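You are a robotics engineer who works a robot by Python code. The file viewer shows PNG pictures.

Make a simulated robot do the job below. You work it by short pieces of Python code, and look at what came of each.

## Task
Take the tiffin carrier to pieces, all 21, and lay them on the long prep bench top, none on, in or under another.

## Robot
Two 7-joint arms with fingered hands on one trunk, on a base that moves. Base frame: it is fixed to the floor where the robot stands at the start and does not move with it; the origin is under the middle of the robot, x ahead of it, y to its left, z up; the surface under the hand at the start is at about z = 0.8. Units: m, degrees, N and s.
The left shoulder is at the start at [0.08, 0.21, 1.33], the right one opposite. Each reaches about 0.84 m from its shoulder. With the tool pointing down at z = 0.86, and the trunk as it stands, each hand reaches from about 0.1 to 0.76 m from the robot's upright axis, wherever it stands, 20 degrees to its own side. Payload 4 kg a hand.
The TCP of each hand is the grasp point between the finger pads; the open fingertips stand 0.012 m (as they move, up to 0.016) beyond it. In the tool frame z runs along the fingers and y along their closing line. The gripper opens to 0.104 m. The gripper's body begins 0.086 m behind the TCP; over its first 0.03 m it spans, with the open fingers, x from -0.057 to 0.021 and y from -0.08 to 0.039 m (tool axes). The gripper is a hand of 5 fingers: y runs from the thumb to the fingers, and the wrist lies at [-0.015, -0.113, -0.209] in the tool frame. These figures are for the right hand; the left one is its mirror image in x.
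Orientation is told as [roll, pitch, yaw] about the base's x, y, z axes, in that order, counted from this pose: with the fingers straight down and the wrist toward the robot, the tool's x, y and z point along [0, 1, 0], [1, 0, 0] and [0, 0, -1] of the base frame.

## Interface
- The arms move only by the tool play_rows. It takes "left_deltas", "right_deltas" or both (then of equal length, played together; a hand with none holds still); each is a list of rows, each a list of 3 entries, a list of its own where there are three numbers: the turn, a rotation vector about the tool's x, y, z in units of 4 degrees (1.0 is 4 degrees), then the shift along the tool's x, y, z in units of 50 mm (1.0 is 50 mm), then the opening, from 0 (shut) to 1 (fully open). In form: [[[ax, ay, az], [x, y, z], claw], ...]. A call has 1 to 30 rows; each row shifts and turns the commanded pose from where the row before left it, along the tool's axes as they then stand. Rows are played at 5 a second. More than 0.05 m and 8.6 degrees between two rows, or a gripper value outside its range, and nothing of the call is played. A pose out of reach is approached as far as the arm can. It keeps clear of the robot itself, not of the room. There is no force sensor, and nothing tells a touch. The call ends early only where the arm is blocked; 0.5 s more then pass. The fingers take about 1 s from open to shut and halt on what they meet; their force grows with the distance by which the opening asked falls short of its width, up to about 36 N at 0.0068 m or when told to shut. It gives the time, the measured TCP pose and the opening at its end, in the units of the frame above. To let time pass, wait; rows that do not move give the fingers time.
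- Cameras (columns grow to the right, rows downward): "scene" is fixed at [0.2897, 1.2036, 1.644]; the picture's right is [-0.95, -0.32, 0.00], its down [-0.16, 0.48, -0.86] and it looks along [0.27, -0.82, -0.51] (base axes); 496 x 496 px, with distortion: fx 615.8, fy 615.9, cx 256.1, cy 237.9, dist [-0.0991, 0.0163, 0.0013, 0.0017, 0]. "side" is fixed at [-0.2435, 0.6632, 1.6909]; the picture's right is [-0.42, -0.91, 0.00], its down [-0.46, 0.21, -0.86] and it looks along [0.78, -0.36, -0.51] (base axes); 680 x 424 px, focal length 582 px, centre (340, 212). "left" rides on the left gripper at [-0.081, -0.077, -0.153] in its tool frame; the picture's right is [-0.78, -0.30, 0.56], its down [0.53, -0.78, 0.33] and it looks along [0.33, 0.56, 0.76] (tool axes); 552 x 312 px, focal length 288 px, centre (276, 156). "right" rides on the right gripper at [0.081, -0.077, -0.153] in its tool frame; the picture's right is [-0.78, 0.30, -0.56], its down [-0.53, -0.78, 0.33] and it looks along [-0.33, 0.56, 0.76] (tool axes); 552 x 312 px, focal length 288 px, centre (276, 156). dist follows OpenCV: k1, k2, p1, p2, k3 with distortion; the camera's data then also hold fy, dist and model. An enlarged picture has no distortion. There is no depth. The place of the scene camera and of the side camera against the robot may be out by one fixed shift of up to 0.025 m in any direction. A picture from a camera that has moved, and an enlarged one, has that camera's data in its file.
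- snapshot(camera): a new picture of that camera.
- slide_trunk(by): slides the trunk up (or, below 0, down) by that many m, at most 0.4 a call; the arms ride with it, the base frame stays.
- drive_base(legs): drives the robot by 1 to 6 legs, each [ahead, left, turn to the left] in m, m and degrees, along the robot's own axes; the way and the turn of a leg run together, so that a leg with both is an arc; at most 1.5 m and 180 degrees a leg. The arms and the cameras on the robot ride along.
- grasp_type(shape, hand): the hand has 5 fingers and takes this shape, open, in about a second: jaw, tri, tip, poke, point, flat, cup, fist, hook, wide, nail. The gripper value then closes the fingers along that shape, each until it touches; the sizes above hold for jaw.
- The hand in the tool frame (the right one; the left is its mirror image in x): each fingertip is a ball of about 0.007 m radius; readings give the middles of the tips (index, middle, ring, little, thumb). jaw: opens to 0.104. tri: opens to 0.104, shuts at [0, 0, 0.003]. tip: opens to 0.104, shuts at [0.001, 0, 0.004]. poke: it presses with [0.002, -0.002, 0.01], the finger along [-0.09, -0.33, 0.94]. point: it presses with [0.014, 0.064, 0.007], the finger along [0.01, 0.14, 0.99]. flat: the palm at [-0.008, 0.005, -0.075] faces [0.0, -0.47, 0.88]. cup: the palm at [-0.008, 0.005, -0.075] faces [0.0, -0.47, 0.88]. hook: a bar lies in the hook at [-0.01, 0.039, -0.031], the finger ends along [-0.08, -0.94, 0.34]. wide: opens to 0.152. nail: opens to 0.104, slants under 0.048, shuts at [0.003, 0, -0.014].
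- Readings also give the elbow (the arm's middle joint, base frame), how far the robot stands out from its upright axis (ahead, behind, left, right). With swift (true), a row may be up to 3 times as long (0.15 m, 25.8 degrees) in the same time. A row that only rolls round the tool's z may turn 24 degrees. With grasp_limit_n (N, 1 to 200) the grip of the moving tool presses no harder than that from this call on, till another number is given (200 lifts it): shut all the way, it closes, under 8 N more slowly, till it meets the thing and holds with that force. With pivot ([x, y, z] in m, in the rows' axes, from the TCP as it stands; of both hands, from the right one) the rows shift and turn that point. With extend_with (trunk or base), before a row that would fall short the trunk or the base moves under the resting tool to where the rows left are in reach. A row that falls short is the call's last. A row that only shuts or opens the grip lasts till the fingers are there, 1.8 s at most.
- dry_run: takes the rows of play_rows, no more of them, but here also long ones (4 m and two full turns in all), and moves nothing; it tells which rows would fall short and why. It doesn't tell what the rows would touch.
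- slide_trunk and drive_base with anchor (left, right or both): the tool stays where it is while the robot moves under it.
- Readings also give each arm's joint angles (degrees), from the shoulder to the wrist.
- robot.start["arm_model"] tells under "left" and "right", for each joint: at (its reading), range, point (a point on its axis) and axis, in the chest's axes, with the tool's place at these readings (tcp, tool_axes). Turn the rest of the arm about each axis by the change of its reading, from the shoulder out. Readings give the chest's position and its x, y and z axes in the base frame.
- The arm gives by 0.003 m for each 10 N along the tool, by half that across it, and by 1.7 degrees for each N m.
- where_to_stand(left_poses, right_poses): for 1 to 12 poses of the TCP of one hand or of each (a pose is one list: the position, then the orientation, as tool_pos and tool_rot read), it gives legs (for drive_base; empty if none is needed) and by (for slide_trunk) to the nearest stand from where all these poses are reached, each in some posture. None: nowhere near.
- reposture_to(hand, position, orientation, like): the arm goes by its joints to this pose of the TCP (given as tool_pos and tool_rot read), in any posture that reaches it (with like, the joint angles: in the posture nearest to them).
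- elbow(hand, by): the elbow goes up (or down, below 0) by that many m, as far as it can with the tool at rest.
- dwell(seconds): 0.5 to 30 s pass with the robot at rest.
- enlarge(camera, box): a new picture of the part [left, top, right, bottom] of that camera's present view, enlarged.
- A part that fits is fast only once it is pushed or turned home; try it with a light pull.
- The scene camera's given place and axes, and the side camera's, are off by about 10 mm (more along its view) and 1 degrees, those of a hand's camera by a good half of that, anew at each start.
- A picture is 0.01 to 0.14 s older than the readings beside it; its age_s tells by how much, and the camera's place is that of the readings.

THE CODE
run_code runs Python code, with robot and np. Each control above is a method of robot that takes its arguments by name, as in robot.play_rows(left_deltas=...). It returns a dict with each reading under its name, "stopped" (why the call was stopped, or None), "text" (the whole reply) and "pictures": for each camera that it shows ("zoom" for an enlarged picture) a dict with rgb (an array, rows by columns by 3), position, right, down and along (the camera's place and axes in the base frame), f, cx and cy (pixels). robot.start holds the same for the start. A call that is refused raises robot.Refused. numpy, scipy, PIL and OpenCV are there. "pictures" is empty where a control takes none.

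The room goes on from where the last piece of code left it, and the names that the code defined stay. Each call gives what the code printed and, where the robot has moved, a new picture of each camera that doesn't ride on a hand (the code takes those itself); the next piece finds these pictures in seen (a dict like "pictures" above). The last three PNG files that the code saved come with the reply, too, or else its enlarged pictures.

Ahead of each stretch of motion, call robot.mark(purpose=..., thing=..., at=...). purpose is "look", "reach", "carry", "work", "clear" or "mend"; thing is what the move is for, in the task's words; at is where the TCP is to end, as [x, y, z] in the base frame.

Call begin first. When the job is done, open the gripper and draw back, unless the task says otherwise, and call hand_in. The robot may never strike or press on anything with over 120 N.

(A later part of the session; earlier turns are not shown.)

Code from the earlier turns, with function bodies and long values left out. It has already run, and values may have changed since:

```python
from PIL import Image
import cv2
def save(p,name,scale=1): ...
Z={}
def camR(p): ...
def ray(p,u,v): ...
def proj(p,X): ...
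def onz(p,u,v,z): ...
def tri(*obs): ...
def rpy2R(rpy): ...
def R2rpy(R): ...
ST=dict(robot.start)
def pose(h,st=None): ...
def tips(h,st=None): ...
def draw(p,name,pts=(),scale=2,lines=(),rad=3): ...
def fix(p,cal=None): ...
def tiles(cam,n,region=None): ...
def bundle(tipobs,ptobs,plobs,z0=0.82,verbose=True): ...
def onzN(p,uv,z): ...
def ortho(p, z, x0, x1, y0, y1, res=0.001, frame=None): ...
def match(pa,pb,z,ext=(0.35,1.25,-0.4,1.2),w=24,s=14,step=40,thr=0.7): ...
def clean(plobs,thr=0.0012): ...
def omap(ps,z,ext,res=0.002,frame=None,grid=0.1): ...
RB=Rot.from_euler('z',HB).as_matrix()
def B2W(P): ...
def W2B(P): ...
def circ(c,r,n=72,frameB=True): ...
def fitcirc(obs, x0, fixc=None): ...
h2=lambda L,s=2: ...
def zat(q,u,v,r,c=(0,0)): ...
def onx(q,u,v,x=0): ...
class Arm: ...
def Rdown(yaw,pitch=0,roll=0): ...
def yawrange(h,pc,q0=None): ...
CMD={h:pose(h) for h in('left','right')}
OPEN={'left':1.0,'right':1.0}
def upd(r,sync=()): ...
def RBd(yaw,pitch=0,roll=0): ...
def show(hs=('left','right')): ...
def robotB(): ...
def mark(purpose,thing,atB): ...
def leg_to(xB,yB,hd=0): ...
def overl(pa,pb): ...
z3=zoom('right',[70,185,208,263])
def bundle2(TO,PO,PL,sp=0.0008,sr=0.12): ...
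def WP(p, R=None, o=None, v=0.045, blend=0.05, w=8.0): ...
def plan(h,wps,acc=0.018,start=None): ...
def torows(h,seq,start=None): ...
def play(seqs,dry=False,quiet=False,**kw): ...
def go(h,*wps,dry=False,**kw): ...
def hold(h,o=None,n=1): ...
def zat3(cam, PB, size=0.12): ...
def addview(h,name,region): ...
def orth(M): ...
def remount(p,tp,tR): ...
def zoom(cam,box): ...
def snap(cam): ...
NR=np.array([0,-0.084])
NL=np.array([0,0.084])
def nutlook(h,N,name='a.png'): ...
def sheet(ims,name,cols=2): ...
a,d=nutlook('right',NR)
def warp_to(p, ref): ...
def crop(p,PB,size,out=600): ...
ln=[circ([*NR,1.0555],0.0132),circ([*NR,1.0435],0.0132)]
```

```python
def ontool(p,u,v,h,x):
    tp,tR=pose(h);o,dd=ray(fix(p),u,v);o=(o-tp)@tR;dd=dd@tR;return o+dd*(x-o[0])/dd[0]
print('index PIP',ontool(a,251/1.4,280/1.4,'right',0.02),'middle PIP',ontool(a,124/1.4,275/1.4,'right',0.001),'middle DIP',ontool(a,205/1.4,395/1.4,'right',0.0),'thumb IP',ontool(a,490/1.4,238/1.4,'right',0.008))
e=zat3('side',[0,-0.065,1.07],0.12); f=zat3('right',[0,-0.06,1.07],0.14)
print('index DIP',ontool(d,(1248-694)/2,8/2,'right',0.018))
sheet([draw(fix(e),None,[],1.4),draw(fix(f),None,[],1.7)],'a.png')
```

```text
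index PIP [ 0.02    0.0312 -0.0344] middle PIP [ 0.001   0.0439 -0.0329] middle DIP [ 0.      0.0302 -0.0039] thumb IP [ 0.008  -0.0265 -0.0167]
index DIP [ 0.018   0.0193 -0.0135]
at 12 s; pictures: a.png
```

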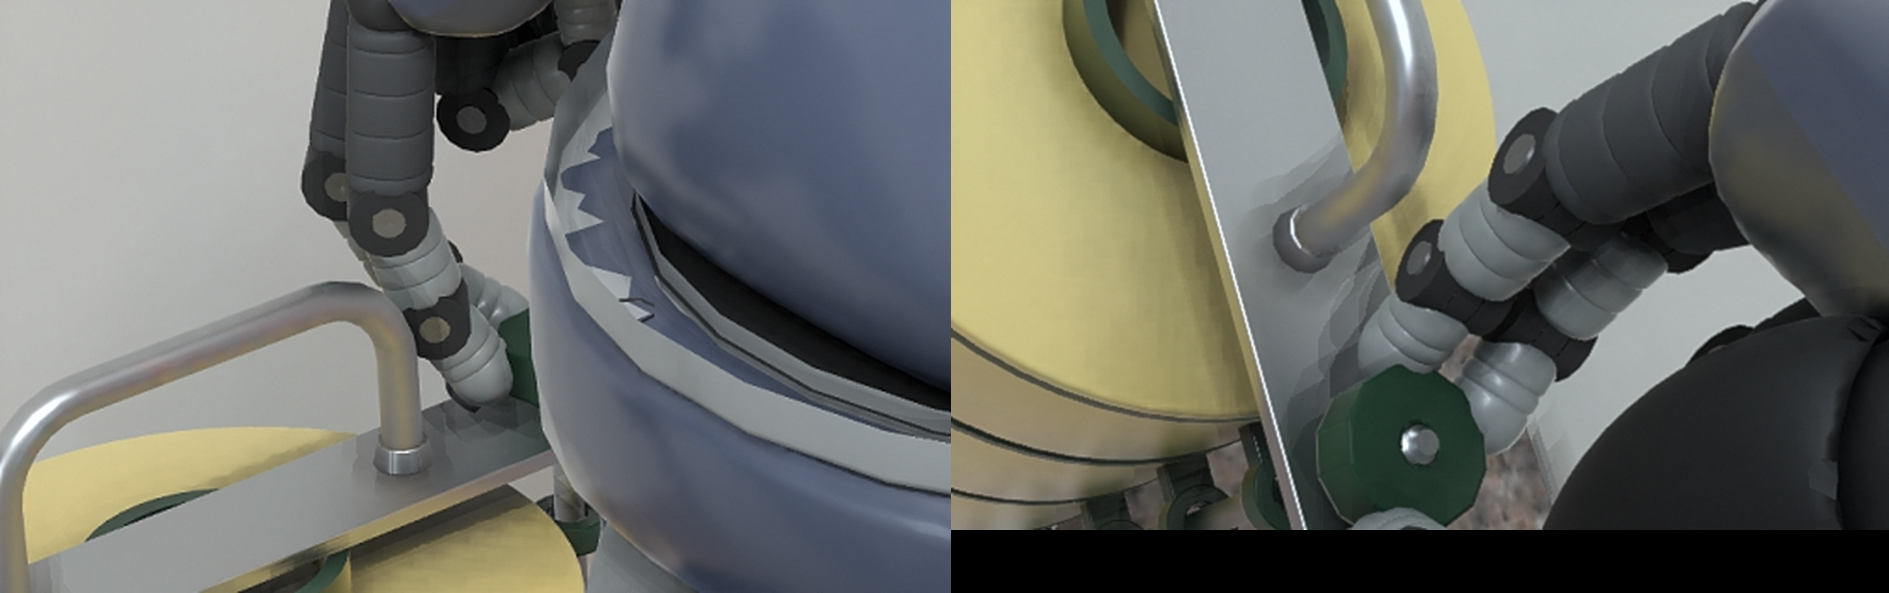

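```python
def stroke(h,N,z0,rise,y0,y1,oo=0.33,lim=12):
    seq=hold(h,oo)
    st=(CMD[h][0],CMD[h][1],oo)
    # back: the first row also settles the height, the rest are pure rolls
    ycur=R2rpy(RB.T@CMD[h][1])[2]; p=B2W([*N,z0]); ya=ycur-8*np.sign(ycur-y0)
    seq+=[(p,RBd(ya),oo)]
    n=7
    for t in (np.arange(1,n+1)/n):
        s=t*0.75+0.25*(1-(1-t)**2) ; seq+=[(p,RBd(ya+(y0-ya)*s),oo)]
    seq+=[(p,RBd(y0),0.0)]
    n=int(np.ceil(abs(y1-y0)/8.5))
    seq+=[(p+[0,0,rise*k/n],RBd(y0+(y1-y0)*k/n),0.0) for k in range(1,n+1)]
    return play({h:seq},grasp_limit_n=lim)
def nutpic(h,N,z=1.05):
    a=zat3('scene',[*N,z],0.10);d=zat3(h,[*N,z],0.08)
    ln=[circ([*N,1.0555],0.0132),circ([*N,1.0452],0.0132)]
    return [draw(crop(p,[*N,z],0.05,450),None,[B2W([*N,1.0573])],1,ln) for p in (a,d)]
mark('work','right nut of the tiffin carrier',[*NR,1.054])
ims=[]
stroke('right',NR,1.0520,0.0018,-61,48); ims+=nutpic('right',NR)
stroke('right',NR,1.0525,0.0018,-61,48); ims+=nutpic('right',NR)
sheet(ims,'a.png',4)
```

```text
23 rows, t 18.9
right B [-0.0003 -0.0845  1.0553] rpy [-0.  -0.1 47.7] w 0.0188 err mm [-0.3 -0.5  1.5] deg [ 0.1 -0.1 -0.3] q [20.4, 53.1, -43.7, 72.6, 50.4, -77.2, -21.7]
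23 rows, t 25.8
right B [ 0.0002 -0.0846  1.0554] rpy [ 0.1  0.  47.8] w 0.0189 err mm [ 0.2 -0.6  1.1] deg [ 0.1  0.1 -0.1] q [20.4, 53.3, -43.8, 72.2, 50.7, -77.2, -22.0]
at 26 s; pictures: scene, side, a.png
```

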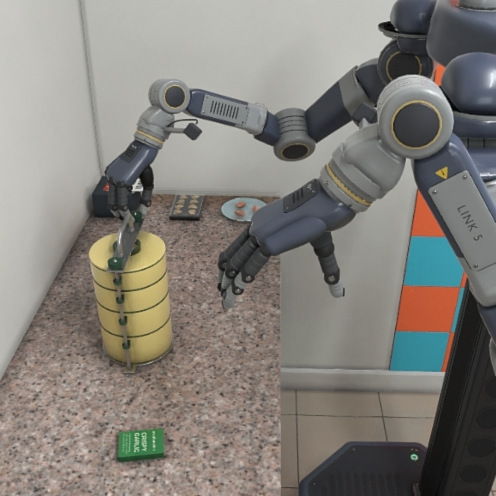

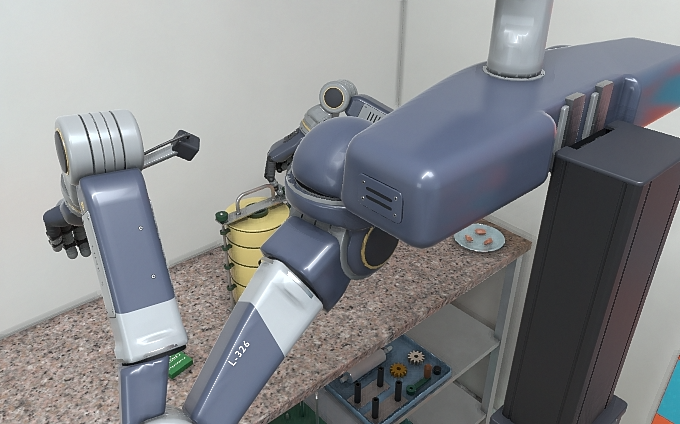

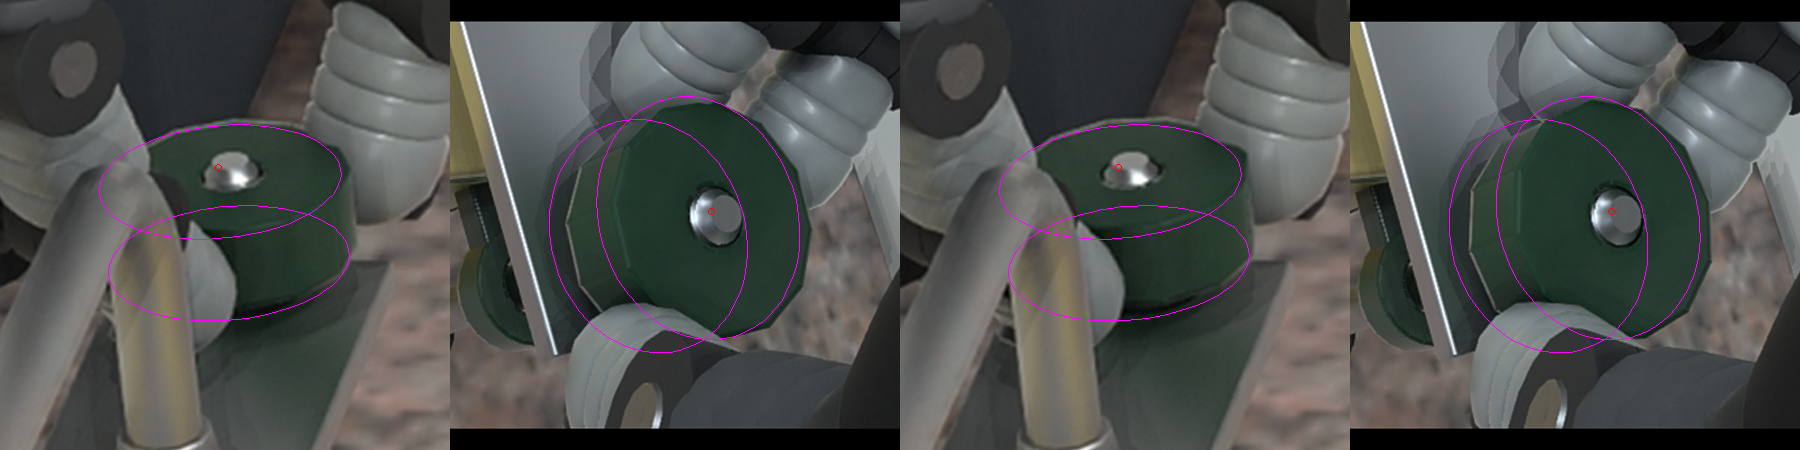

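```python
HIST=[]
def nutpic2(h,N,z=1.055):
    a=zat3('scene',[*N,z],0.05);d=zat3(h,[*N,z],0.05); HIST.append((a,d))
    return [draw(crop(a,[*N,z-0.003],0.036,475),None,[],1),draw(crop(d,[*N,z],0.03,475),None,[],1)]
ims=nutpic2('right',NR)
stroke('right',NR,1.0527,0.0018,-61,48); ims+=nutpic2('right',NR)
stroke('right',NR,1.0530,0.0018,-61,48); ims+=nutpic2('right',NR)
sheet([draw(crop(Z['sc_top'],[*NR,1.052],0.036,475),None,[],1)]+ims[0::2]+[draw(crop(z3,[*NL,1.055],0.03,475),None,[],1)]+ims[1::2],'a.png',4)
```

```text
23 rows, t 32.8
right B [ 0.0003 -0.0843  1.0552] rpy [-0.4 -0.2 47.9] w 0.0173 err mm [ 0.3 -0.3  0.7] deg [-0.1 -0.4 -0.1] q [21.1, 53.3, -45.0, 73.0, 51.0, -76.5, -21.4]
23 rows, t 40.0
right B [-0.     -0.0842  1.0542] rpy [ 0.  -0.2 47.6] w 0.0154 err mm [-0.  -0.2 -0.6] deg [ 0.1 -0.1 -0.3] q [21.2, 53.5, -45.2, 72.6, 51.4, -76.4, -21.3]
at 40 s; pictures: scene, side, a.png
```

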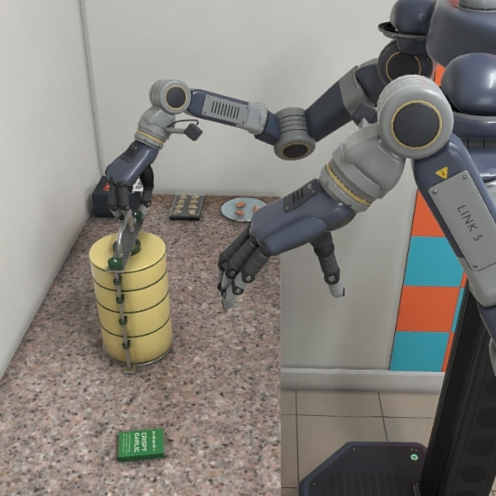

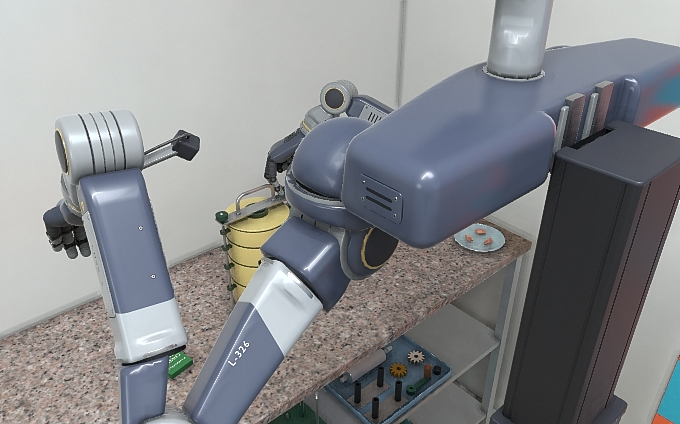

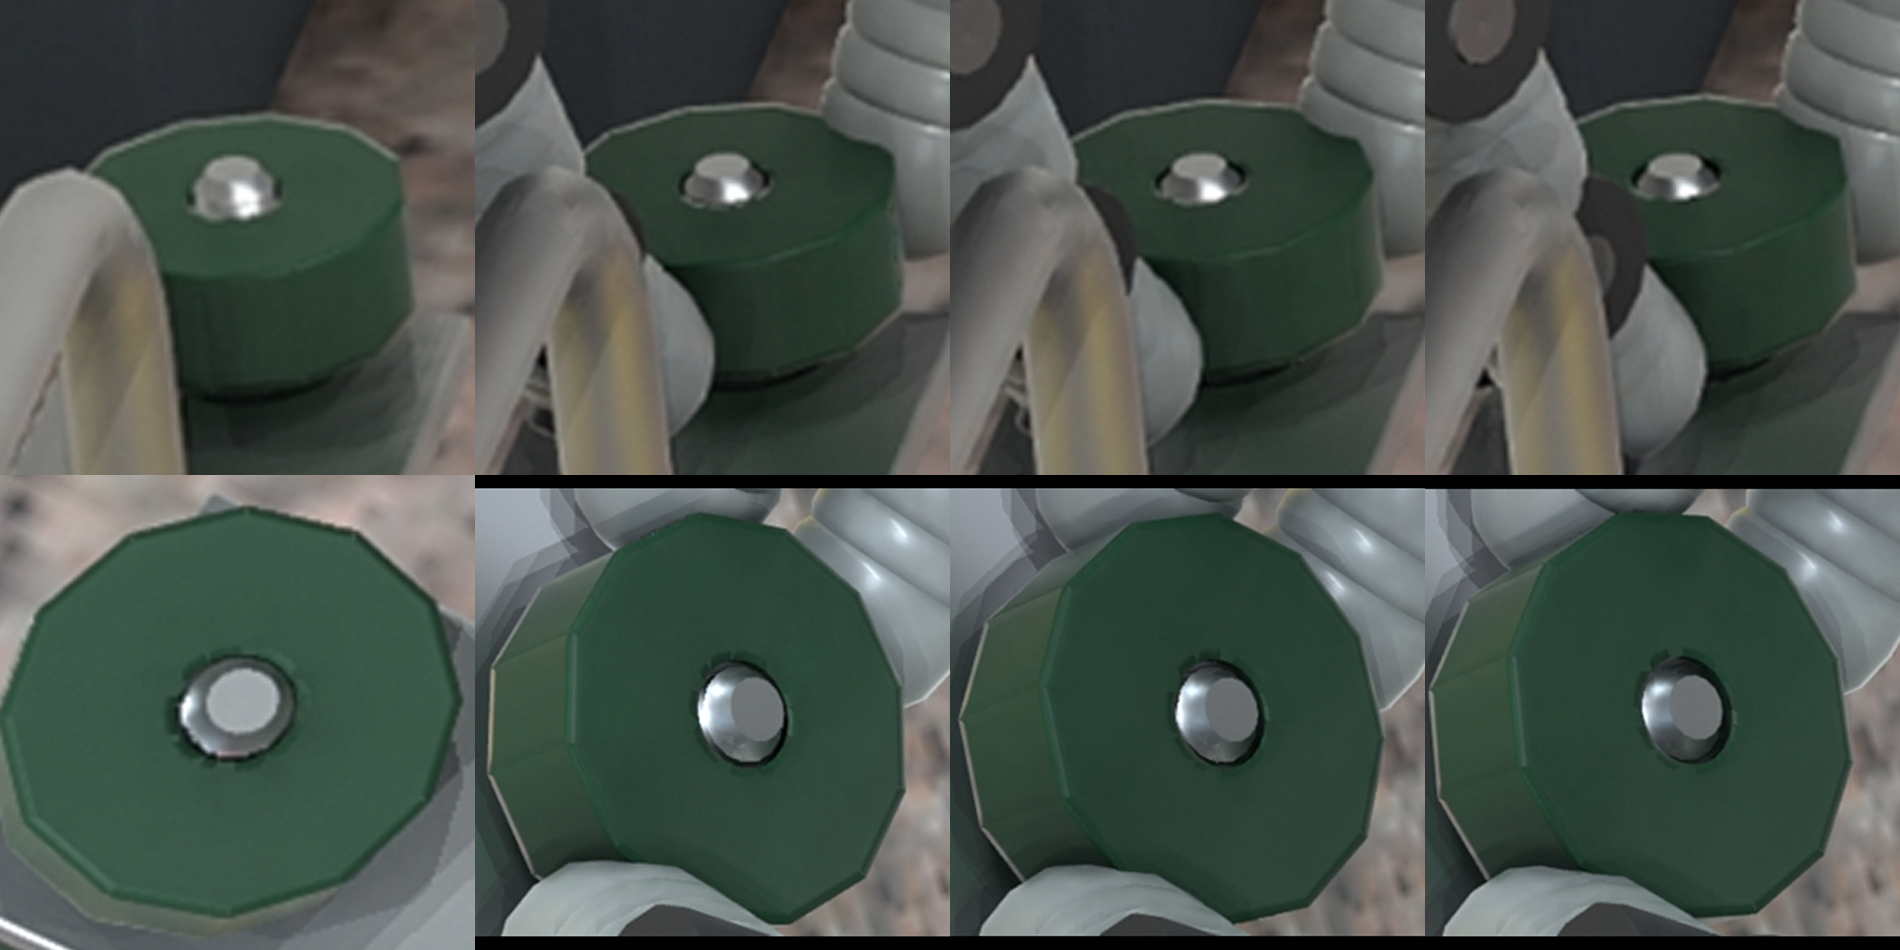

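```python
import time; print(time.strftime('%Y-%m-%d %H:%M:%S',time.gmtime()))
ims=[]
stroke('right',NR,1.0540,0.0025,-61,48); ims+=nutpic2('right',NR)
stroke('right',NR,1.0543,0.0025,-61,48); ims+=nutpic2('right',NR)
sheet(ims,'a.png',4)
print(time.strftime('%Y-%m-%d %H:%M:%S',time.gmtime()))
```

```text
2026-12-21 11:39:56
23 rows, t 47.0
right B [-0.0002 -0.0848  1.0552] rpy [-0.1  0.1 47.5] w 0.0165 err mm [-0.2 -0.8 -1.3] deg [-0.1 -0.  -0.4] q [21.4, 54.1, -45.9, 72.8, 51.6, -76.6, -20.5]
23 rows, t 53.6
right B [-0.0003 -0.0843  1.0554] rpy [ 0.  -0.1 47.4] w 0.0158 err mm [-0.3 -0.3 -1.4] deg [ 0.1 -0.1 -0.5] q [21.2, 53.7, -45.5, 72.9, 51.3, -76.5, -20.7]
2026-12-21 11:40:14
at 54 s; pictures: scene, side, a.png
```

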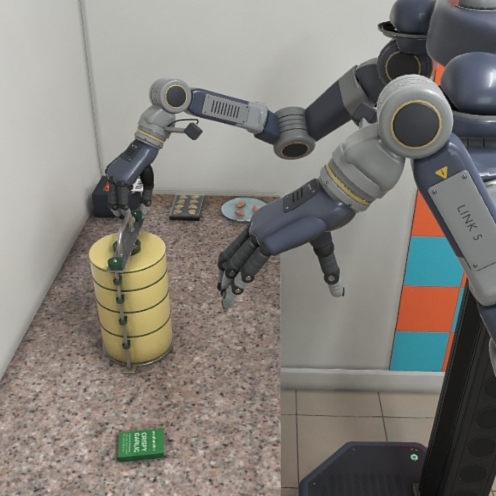

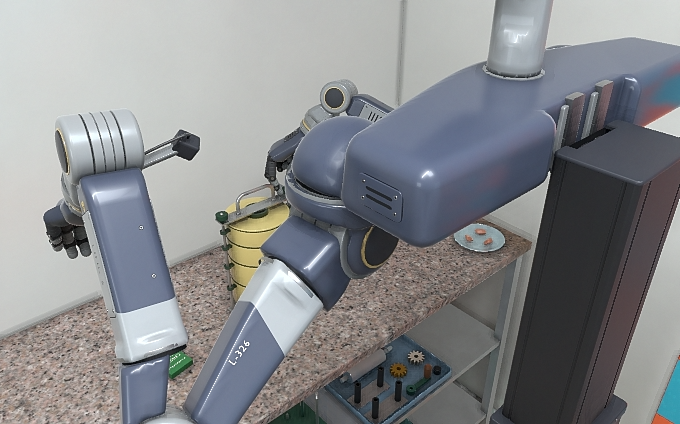

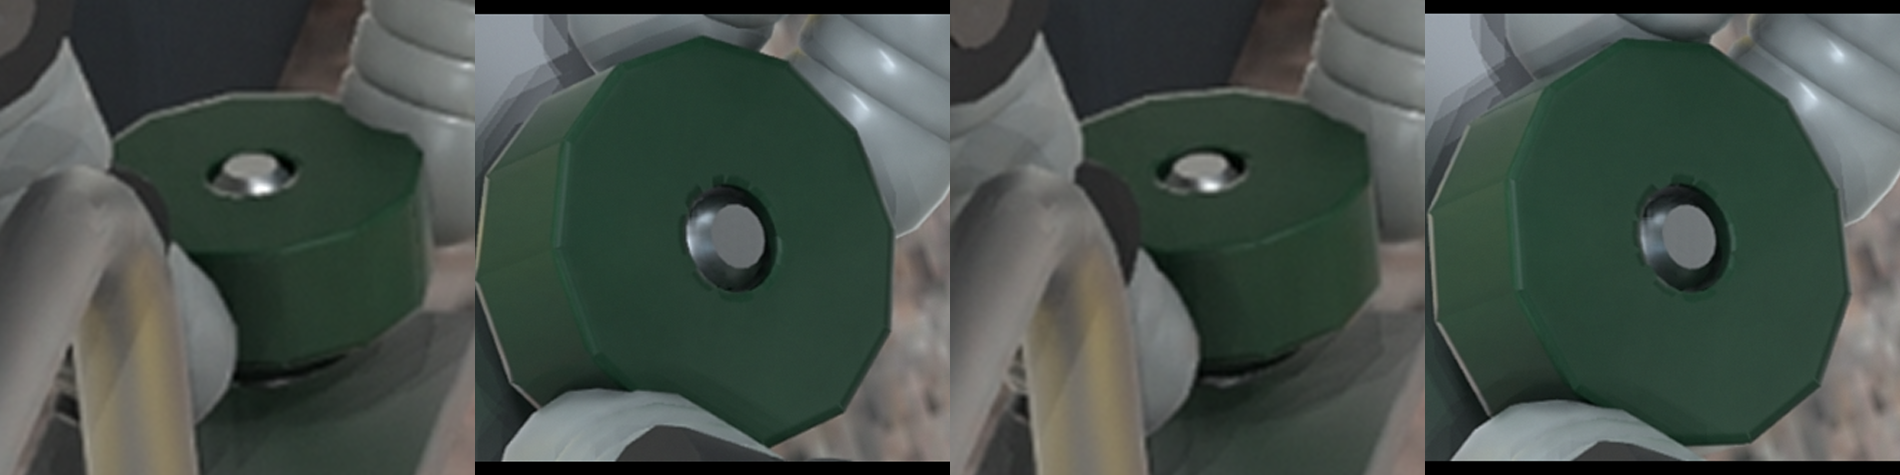

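```python
def nut_h(a,N):
    q=crop(a,[*N,1.055],0.04,480); im=q['rgb'].astype(int)
    m=(im[...,1]-im[...,0]>12)&(im[...,1]-im[...,2]>5)&(im[...,1]<130)
    col=m[:,215:290]; top=np.mean([np.argmax(np.convolve(col[:,j],np.ones(8),'valid')>=8) for j in range(col.shape[1])])
    return -top/12/0.87
h0=nut_h(Z['sc_top'],NR)
print([round(nut_h(a,NR)-h0,2) for a,d in HIST])
def strokes(h,N,n,h0,y0,y1,zb=1.0520):
    ims=[]; last=nut_h(HIST[-1][0],N)-h0
    for k in range(n):
        stroke(h,N,zb+last/1000,0.0025,y0,y1); ims+=nutpic2(h,N,1.055+last/1000)
        now=nut_h(HIST[-1][0],N)-h0; print('nut risen',round(now,2))
        if now-last>0.9 or now-last<0.05: break
        last=now
    sheet(ims[-8:],'a.png',4)
strokes('right',NR,4,h0,-61,48)
```

```text
[np.float64(0.58), np.float64(0.85), np.float64(1.14), np.float64(1.54), np.float64(1.81)]
23 rows, t 60.2
right B [-0.0018 -0.0839  1.0546] rpy [-0.4 -0.4 47.8] w 0.0141 err mm [-1.8  0.1 -1.7] deg [ 0.  -0.6 -0.2] q [21.8, 53.7, -46.2, 73.3, 51.7, -76.0, -20.9]
nut risen 2.14
23 rows, t 66.8
right B [ 0.0003 -0.0839  1.0554] rpy [ 0.  -0.3 47.6] w 0.0168 err mm [ 0.3  0.1 -1.2] deg [ 0.2 -0.2 -0.3] q [21.9, 54.1, -46.5, 73.0, 52.2, -76.0, -20.6]
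nut risen 2.44
23 rows, t 73.8
right B [ 0.     -0.0843  1.0563] rpy [-0.1  0.  47.7] w 0.0171 err mm [ 0.  -0.3 -0.6] deg [-0.1 -0.1 -0.3] q [21.6, 54.3, -46.3, 72.8, 51.9, -76.3, -20.5]
nut risen 2.69
23 rows, t 80.8
right B [-0.0016 -0.0839  1.0549] rpy [ 0.   0.  47.6] w 0.016 err mm [-1.6  0.1 -2.3] deg [ 0.   0.  -0.5] q [21.9, 54.6, -47.1, 72.7, 52.5, -76.0, -20.2]
nut risen 3.03
at 81 s; pictures: scene, side, a.png
```

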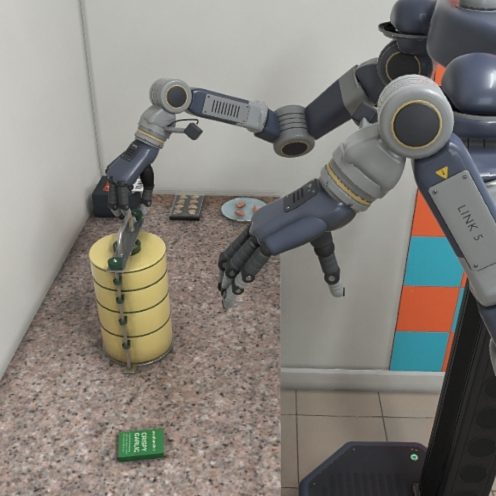

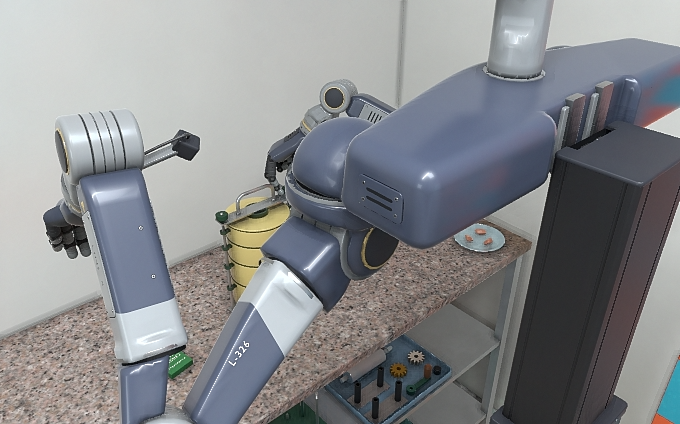

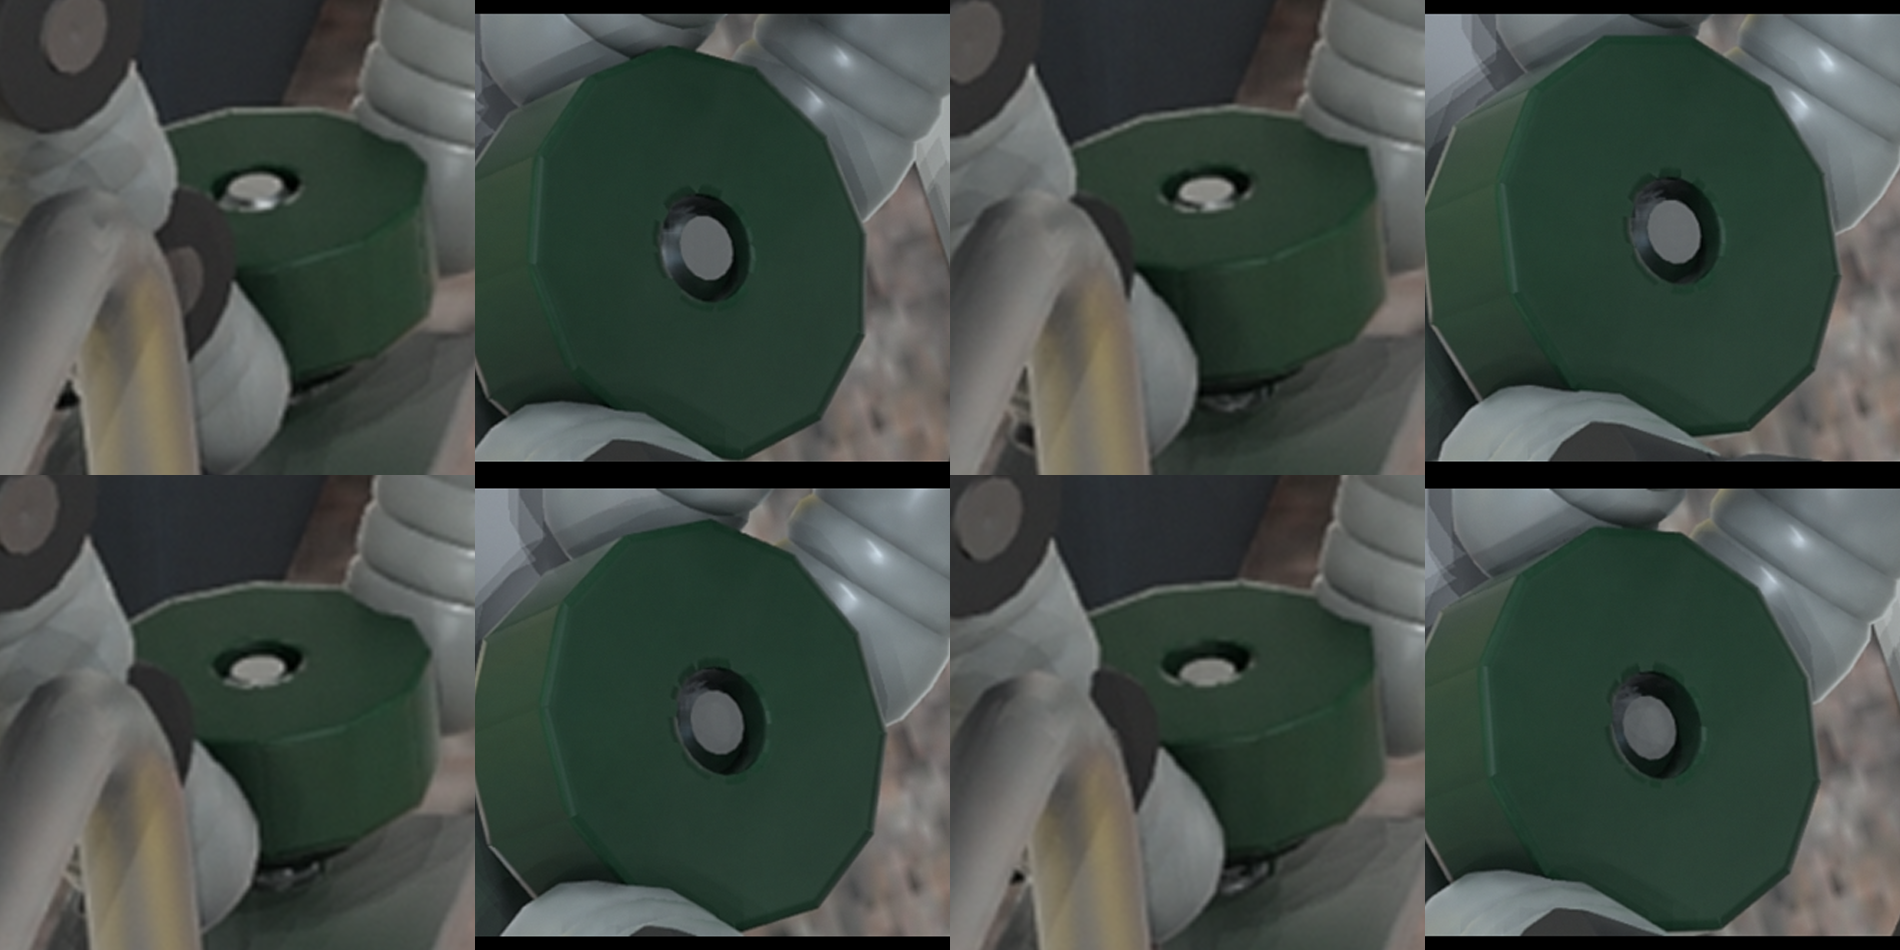

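```python
for y in (100,110,120):
    go('right',WP([*NR,1.057],y,0.33),dry=True)
print(robot.dry_run(right_deltas=[[[0,0,-2],[0,0,0],0.0]]*8)['text'])
```

```text
7 rows; every row is in reach
right fingertips at the last pose, as now bent (base frame): [[0.825, 0.297, 1.053], [0.84, 0.306, 1.053], [0.863, 0.295, 1.123], [0.874, 0.3, 1.128], [0.847, 0.272, 1.054]]
8 rows; every row is in reach
right fingertips at the last pose, as now bent (base frame): [[0.823, 0.294, 1.053], [0.837, 0.306, 1.053], [0.861, 0.299, 1.123], [0.872, 0.306, 1.128], [0.849, 0.274, 1.054]]
9 rows; every row is in reach
right fingertips at the last pose, as now bent (base frame): [[0.823, 0.291, 1.053], [0.834, 0.305, 1.053], [0.859, 0.303, 1.123], [0.868, 0.311, 1.128], [0.852, 0.276, 1.054]]
every row is in reach
right fingertips at the last pose, as now bent (base frame): [[0.823, 0.294, 1.053], [0.837, 0.305, 1.053], [0.861, 0.3, 1.123], [0.871, 0.307, 1.128], [0.85, 0.274, 1.054]]
at 81 s; pictures: scene, side
```

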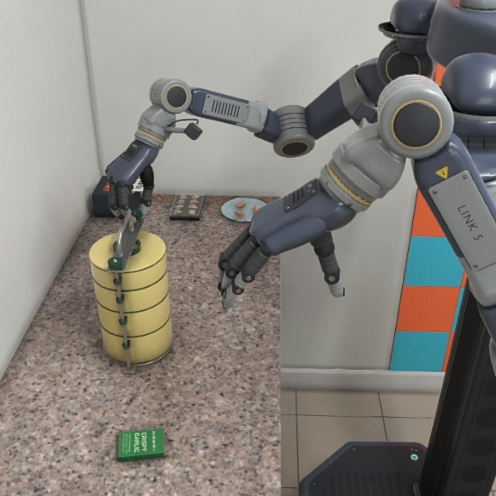

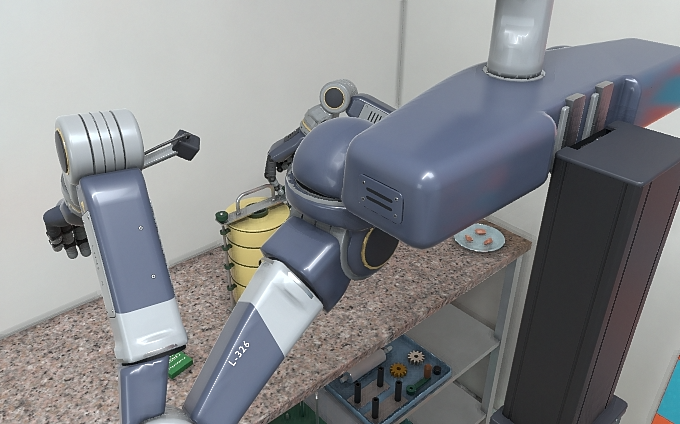

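```python
mark('work','right nut of the tiffin carrier',[*NR,1.056])
play({'right':hold('right',0.33)+plan('right',[WP([*NR,1.080],-8,0.45)],start=(*CMD['right'],0.33))})
upd(robot.grasp_type(shape='tip',hand='right')); OPEN['right']=1.0; print(ST['right_fingertips'])
seq=plan('right',[WP([*NR,1.072],-35,0.36,blend=0.004),WP([*NR,1.0555],-61,0.34,v=0.01)])
seq+=[(seq[-1][0],seq[-1][1],0.0)]
seq+=[(seq[-1][0],RBd(-61+116*k/10),0.0) for k in range(1,11)]
play({'right':seq},grasp_limit_n=12); print(ST['right_fingertips'])
a=zat3('scene',[0,-0.07,1.075],0.12);e=zat3('side',[0,-0.065,1.075],0.12); f=zat3('right',[0,-0.06,1.07],0.14)
sheet([draw(fix(e),None,[],1.4),draw(fix(f),None,[],1.7),draw(fix(a),None,[],1.5)],'a.png')
print(nut_h(a,NR)-h0)
```

```text
8 rows, t 84.3
right B [-0.0014 -0.0846  1.0799] rpy [ 0.  0. -9.] w 0.0458 err mm [-1.4 -0.6 -0.1] deg [ 0.  0. -1.] q [11.9, 53.7, -48.4, 82.0, 13.6, -91.8, 45.7]
[[0.0021, 0.0562, 0.0029], [-0.0094, -0.0038, -0.0431], [-0.0249, -0.007, -0.0555], [-0.0352, -0.0076, -0.0618], [0.0011, -0.058, 0.0022]]
18 rows, t 90.5
right B [-0.0006 -0.0851  1.0557] rpy [-0.1 -0.1 54.4] w 0.0194 err mm [-0.6 -1.1  0.2] deg [ 0.  -0.1 -0.7] q [22.4, 56.6, -48.2, 69.5, 58.7, -76.2, -28.3]
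[[0.0009, 0.0165, 0.0042], [-0.0087, -0.0024, -0.0587], [-0.0247, -0.0045, -0.0657], [-0.0375, -0.0067, -0.0707], [0.0013, -0.0169, 0.0032]]
3.126436781609197
at 91 s; pictures: scene, side, a.png
```

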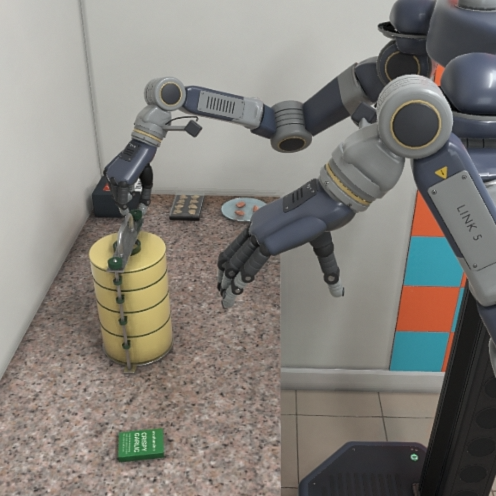

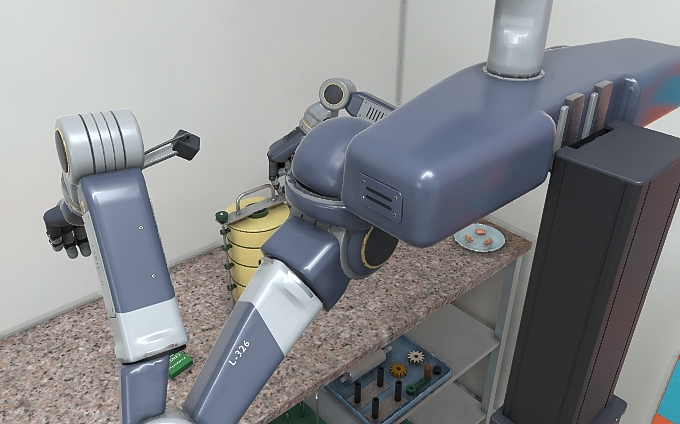

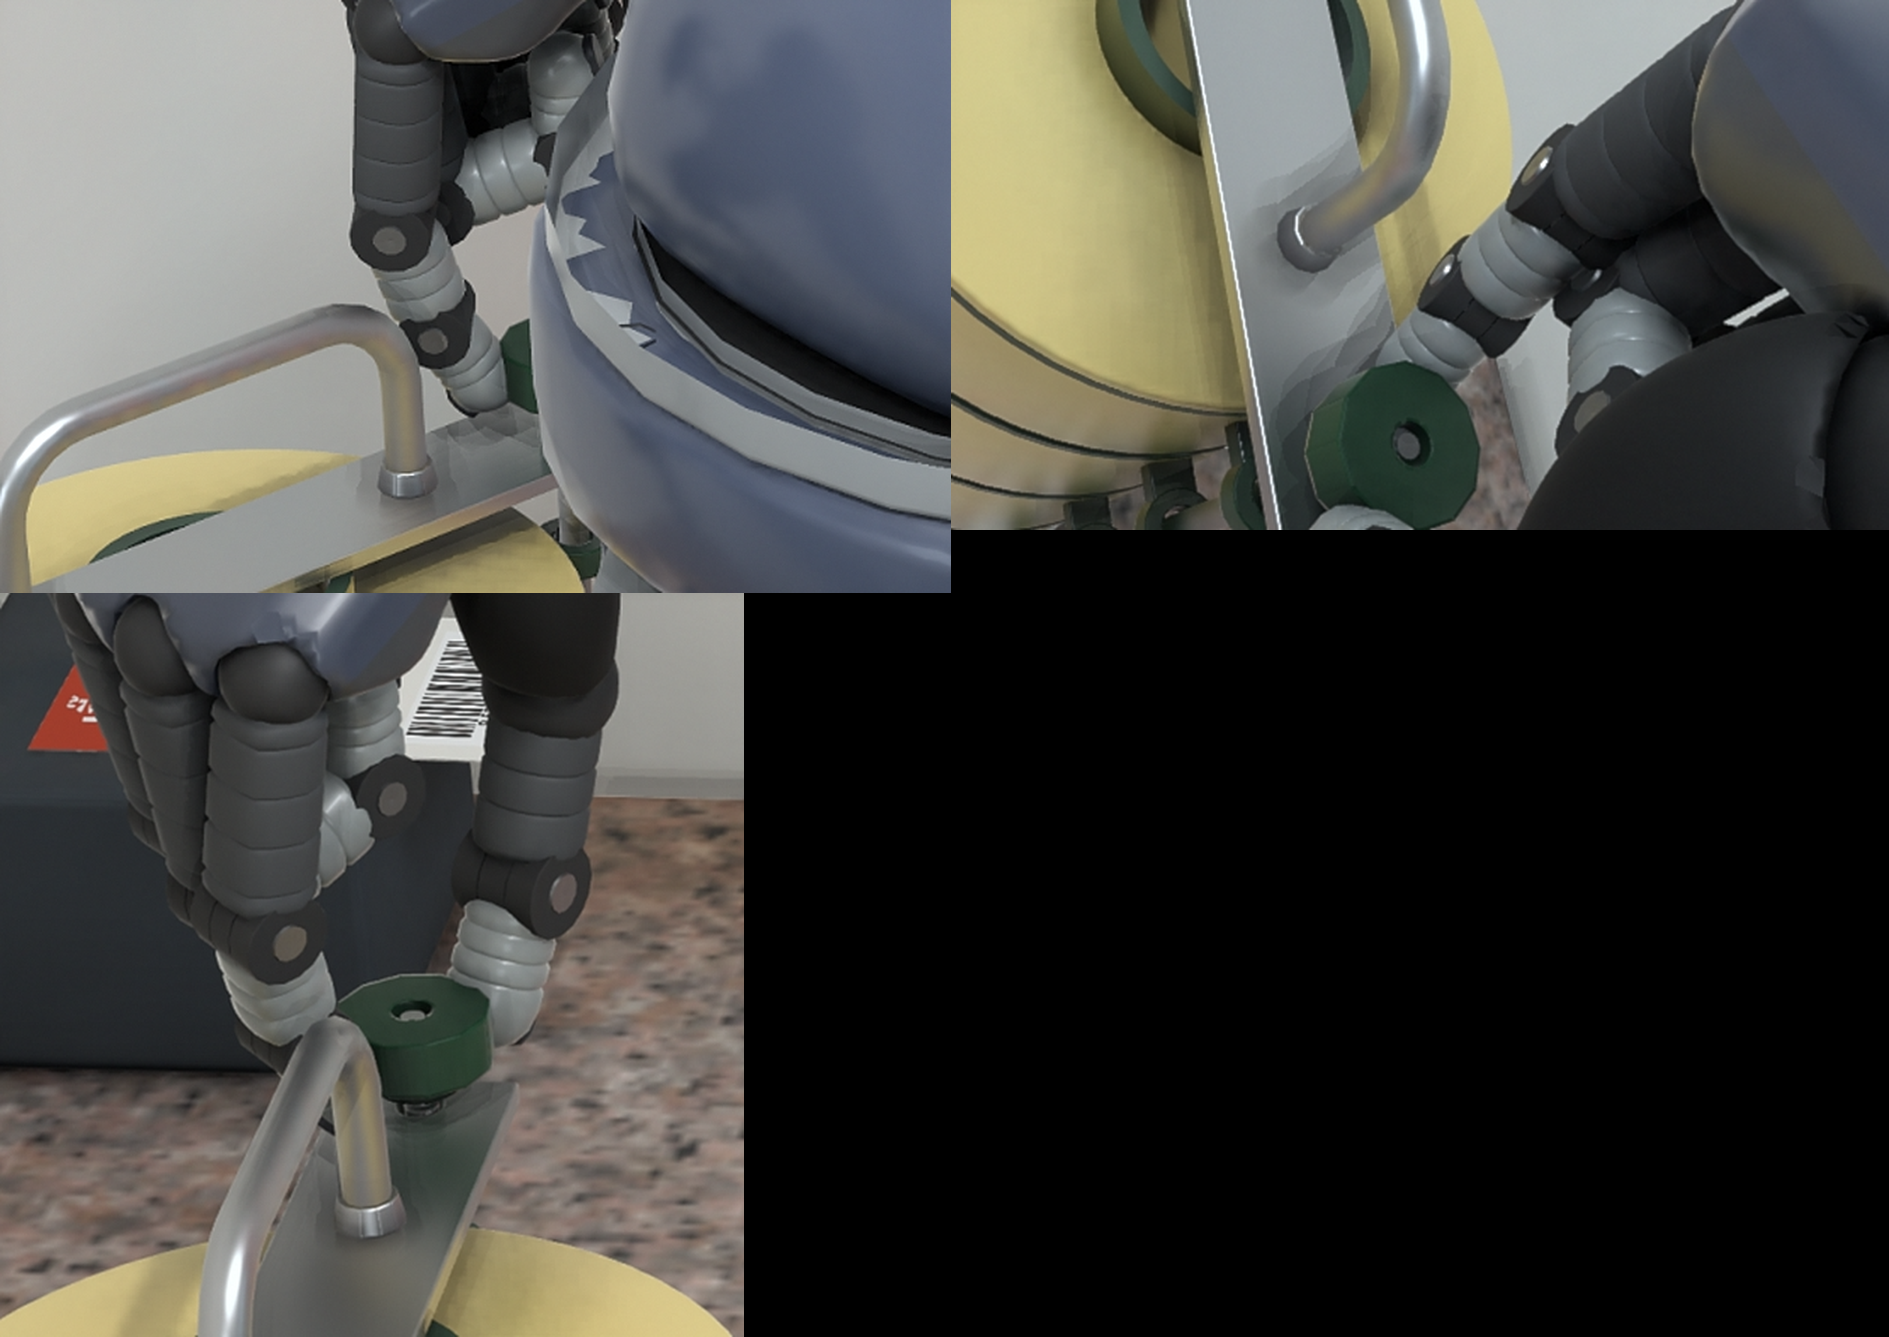

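```python
tp,tR=pose('right')
PIP=(tri((fix(e),389/1.4,240/1.4),(fix(a),290/1.5,(942-593)/1.5),(fix(f),(1538-951)/1.7,165/1.7))[0]-tp)@tR
DIP=(tri((fix(e),433/1.4,342/1.4),(fix(f),(1444-951)/1.7,270/1.7))[0]-tp)@tR
print(PIP,DIP)
def hclear(r,z):
    if z<1.0647: return 0.039-r-0.0045
    return np.hypot(0.057-r,z-1.0647)-0.0225
cl=[]
for t in np.linspace(0,1,6):
    P=DIP*(1-t)+PIP*t; cl.append(hclear(np.hypot(P[1]+0.008,P[0])-0.008,1.0555-P[2])-0.008)
print(np.round(np.array(cl)*1000,1))
if min(cl)>0.002:
    go('right',WP([*NR,1.0575],112,0.0,w=8.4))
    ims=nutpic2('right',NR,1.058); print(nut_h(HIST[-1][0],NR)-h0)
    e=zat3('side',[0,-0.065,1.075],0.12)
    sheet(ims+[draw(fix(e),None,[],1.2)],'a.png',3)
```

```text
[ 0.0117  0.0327 -0.0334] [ 0.0076  0.026  -0.0084]
[-0.3 -1.5 -1.8 -1.2  0.4  2.6]
at 91 s; pictures: none, as the robot has not moved
```

```python
q=fix(e)
hs=[onx(q,u/1.4,v/1.4) for u,v in [(427,460),(425,400),(421,368),(410,340),(392,318),(365,307),(340,304),(310,310)]]
print('handle r,z',[(round(p[1]+0.084,4),round(p[2],4)) for p in hs])
fs=[ontool(e,u/1.4,v/1.4,'right',0.003) for u,v in [(350,230),(355,255),(372,275),(380,298),(398,320),(404,345),(415,365),(438,376),(447,396),(462,414)]]
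print('index r,z',[(round(p[1],4),round(tp[2]-p[2],4)) for p in fs])
draw(crop(e,[0,-0.06,1.07],0.08,900),'a.png',[],1)
```

```text
handle r,z [(np.float64(0.0329), np.float64(1.0437)), (np.float64(0.0324), np.float64(1.057)), (np.float64(0.0329), np.float64(1.0642)), (np.float64(0.035), np.float64(1.0712)), (np.float64(0.0389), np.float64(1.0774)), (np.float64(0.0449), np.float64(1.0819)), (np.float64(0.0506), np.float64(1.0845)), (np.float64(0.0575), np.float64(1.0857))]
index r,z [(np.float64(0.0404), np.float64(1.0866)), (np.float64(0.0398), np.float64(1.0811)), (np.float64(0.0367), np.float64(1.0765)), (np.float64(0.0355), np.float64(1.0714)), (np.float64(0.0322), np.float64(1.0663)), (np.float64(0.0314), np.float64(1.0607)), (np.float64(0.0295), np.float64(1.0561)), (np.float64(0.0251), np.float64(1.0534)), (np.float64(0.0236), np.float64(1.0488)), (np.float64(0.0208), np.float64(1.0446))]
at 91 s; pictures: a.png
```

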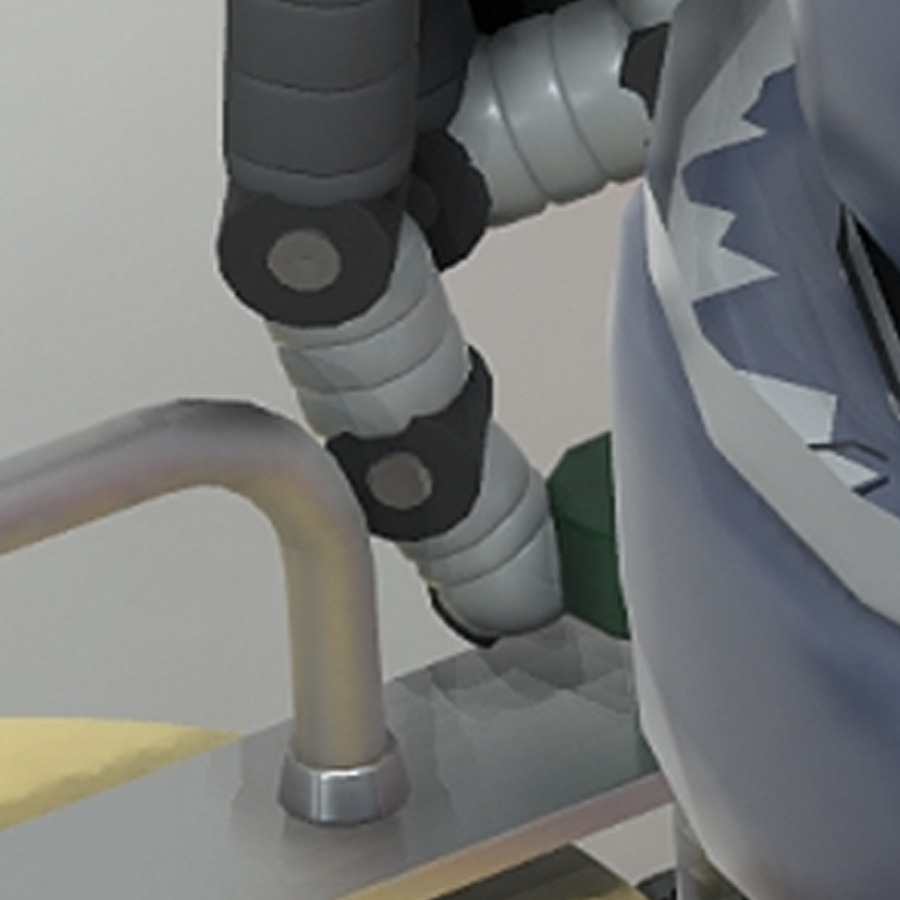

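```python
def stroke(h,N,z0,rise,y0,y1,oo=0.33,lim=12):
    seq=hold(h,oo)
    ycur=R2rpy(RB.T@CMD[h][1])[2]; p=B2W([*N,z0]); ya=ycur-8*np.sign(ycur-y0)
    seq+=[(p,RBd(ya),oo)]
    n=7
    for t in (np.arange(1,n+1)/n):
        s=t*0.7+0.3*(1-(1-t)**2) ; seq+=[(p,RBd(ya+(y0-ya)*s),oo)]
    seq+=[(p,RBd(y0),0.0)]
    p2=p+[0,0,rise]; yb=y0+8; seq+=[(p2,RBd(yb),0.0)]
    n=9
    for t in (np.arange(1,n+1)/n):
        s=t*0.75+0.25*(1-(1-t)**2) ; seq+=[(p2,RBd(yb+(y1-yb)*s),0.0)]
    return play({h:seq},grasp_limit_n=lim)
def strokes(h,N,n,h0,y0,y1,zb=1.0525,rise=0.002,last=None):
    ims=[]; last=nut_h(HIST[-1][0],N)-h0 if last is None else last
    for k in range(n):
        stroke(h,N,zb+last/1000,rise,y0,y1); ims+=nutpic2(h,N,1.055+last/1000)
        now=nut_h(HIST[-1][0],N)-h0; print('nut risen',round(now,2))
        if now-last>0.95 or now-last<0.05: break
        last=now
    sheet(ims[-8:],'a.png',4)
strokes('right',NR,4,h0,-61,64,last=3.2)
```

```text
20 rows, t 96.8
right B [-0.0001 -0.0849  1.0575] rpy [ 0.  -0.1 63.1] w 0.0196 err mm [-0.1 -0.9 -0.2] deg [ 0.1 -0.  -0.8] q [21.3, 58.8, -47.3, 64.8, 64.7, -78.5, -38.9]
nut risen 3.61
20 rows, t 103.2
right B [-0.0019 -0.0856  1.0582] rpy [-0.2 -0.2 63.3] w 0.0227 err mm [-1.9 -1.6  0.1] deg [ 0.1 -0.3 -0.7] q [21.9, 59.3, -48.6, 64.9, 65.7, -77.9, -38.8]
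nut risen 5.51
at 103 s; pictures: scene, side, a.png
```

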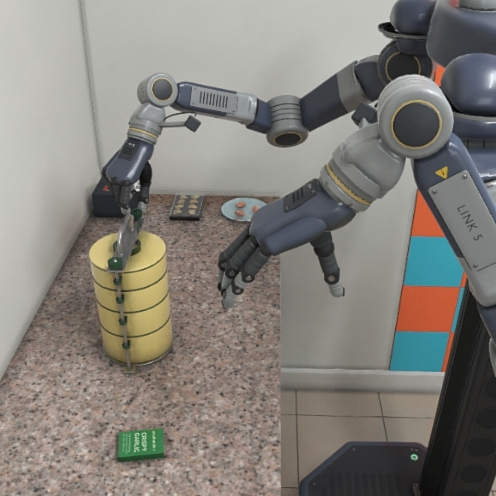

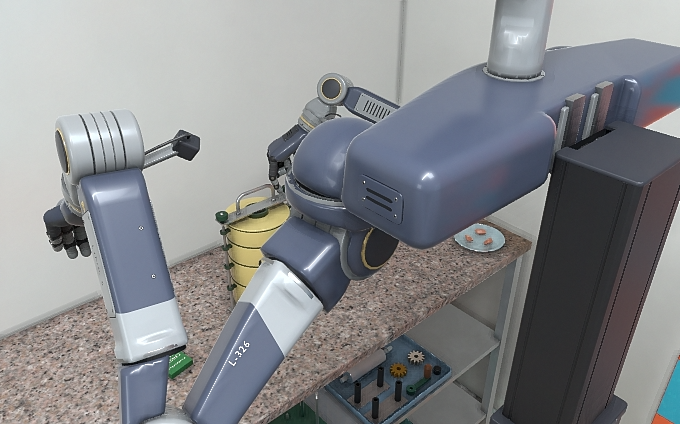

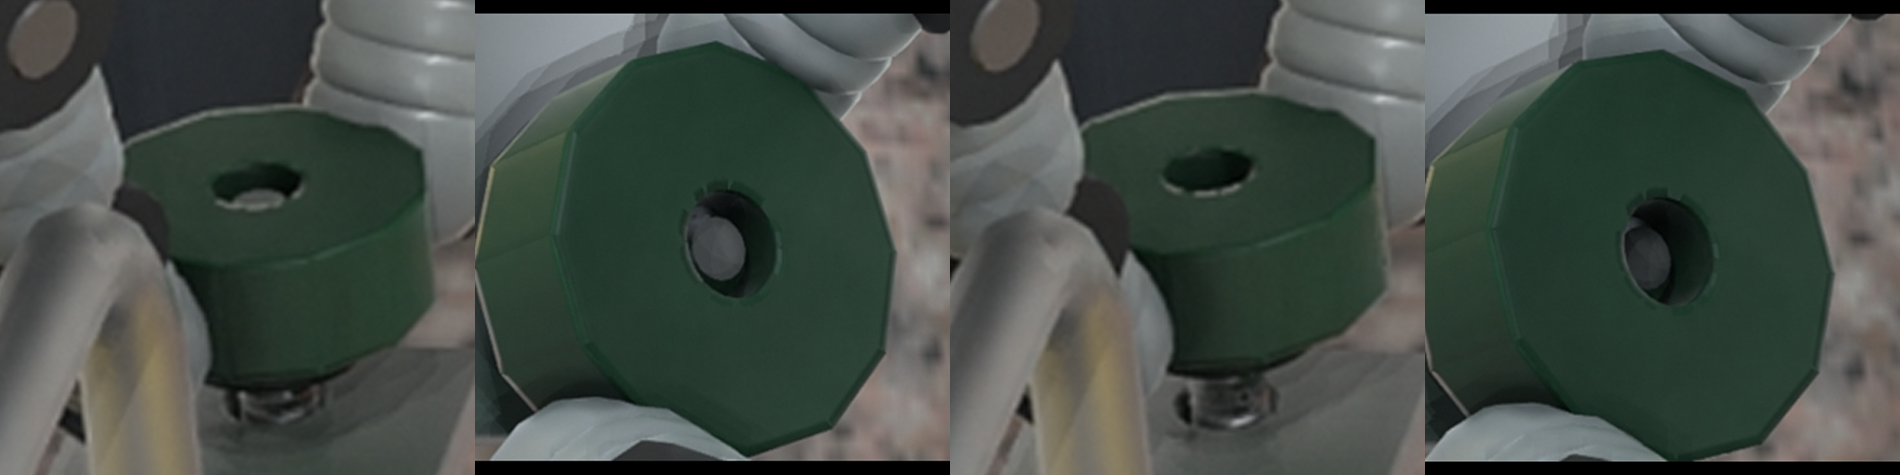

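```python
PLACED={}
dst=np.array([-0.19,-0.045])
mark('carry','right nut of the tiffin carrier',[*dst,0.8135])
seq=plan('right',[WP([*NR,1.080],64,v=0.012,blend=0.004),WP([-0.005,-0.092,1.112],52,v=0.03,blend=0.02),WP([-0.15,-0.07,1.08],15,blend=0.07),WP([*dst,0.86],0,blend=0.02),WP([*dst,0.822],0,v=0.02)])
play({'right':seq},dry=True)
play({'right':seq})
a=zat3('scene',[*dst,0.82],0.1);d=zat3('right',[*dst,0.82],0.1)
sheet([draw(fix(a),None,[],1.4,[circ([*dst,0.8],0.013)]),draw(fix(d),None,[],2)],'a.png')
```

```text
15 rows; every row is in reach
right fingertips at the last pose, as now bent (base frame): [[0.661, 0.28, 0.818], [0.646, 0.265, 0.881], [0.648, 0.248, 0.887], [0.651, 0.237, 0.892], [0.629, 0.27, 0.819]]
15 rows, t 106.8
right B [-0.1941 -0.0436  0.8211] rpy [ 0.   0.1 -0.9] w 0.0232 err mm [-4.1  1.4 -0.9] deg [ 0.   0.1 -0.9] q [63.8, 11.3, -110.9, 89.1, -19.6, -61.7, 56.6]
at 107 s; pictures: scene, side, a.png
```

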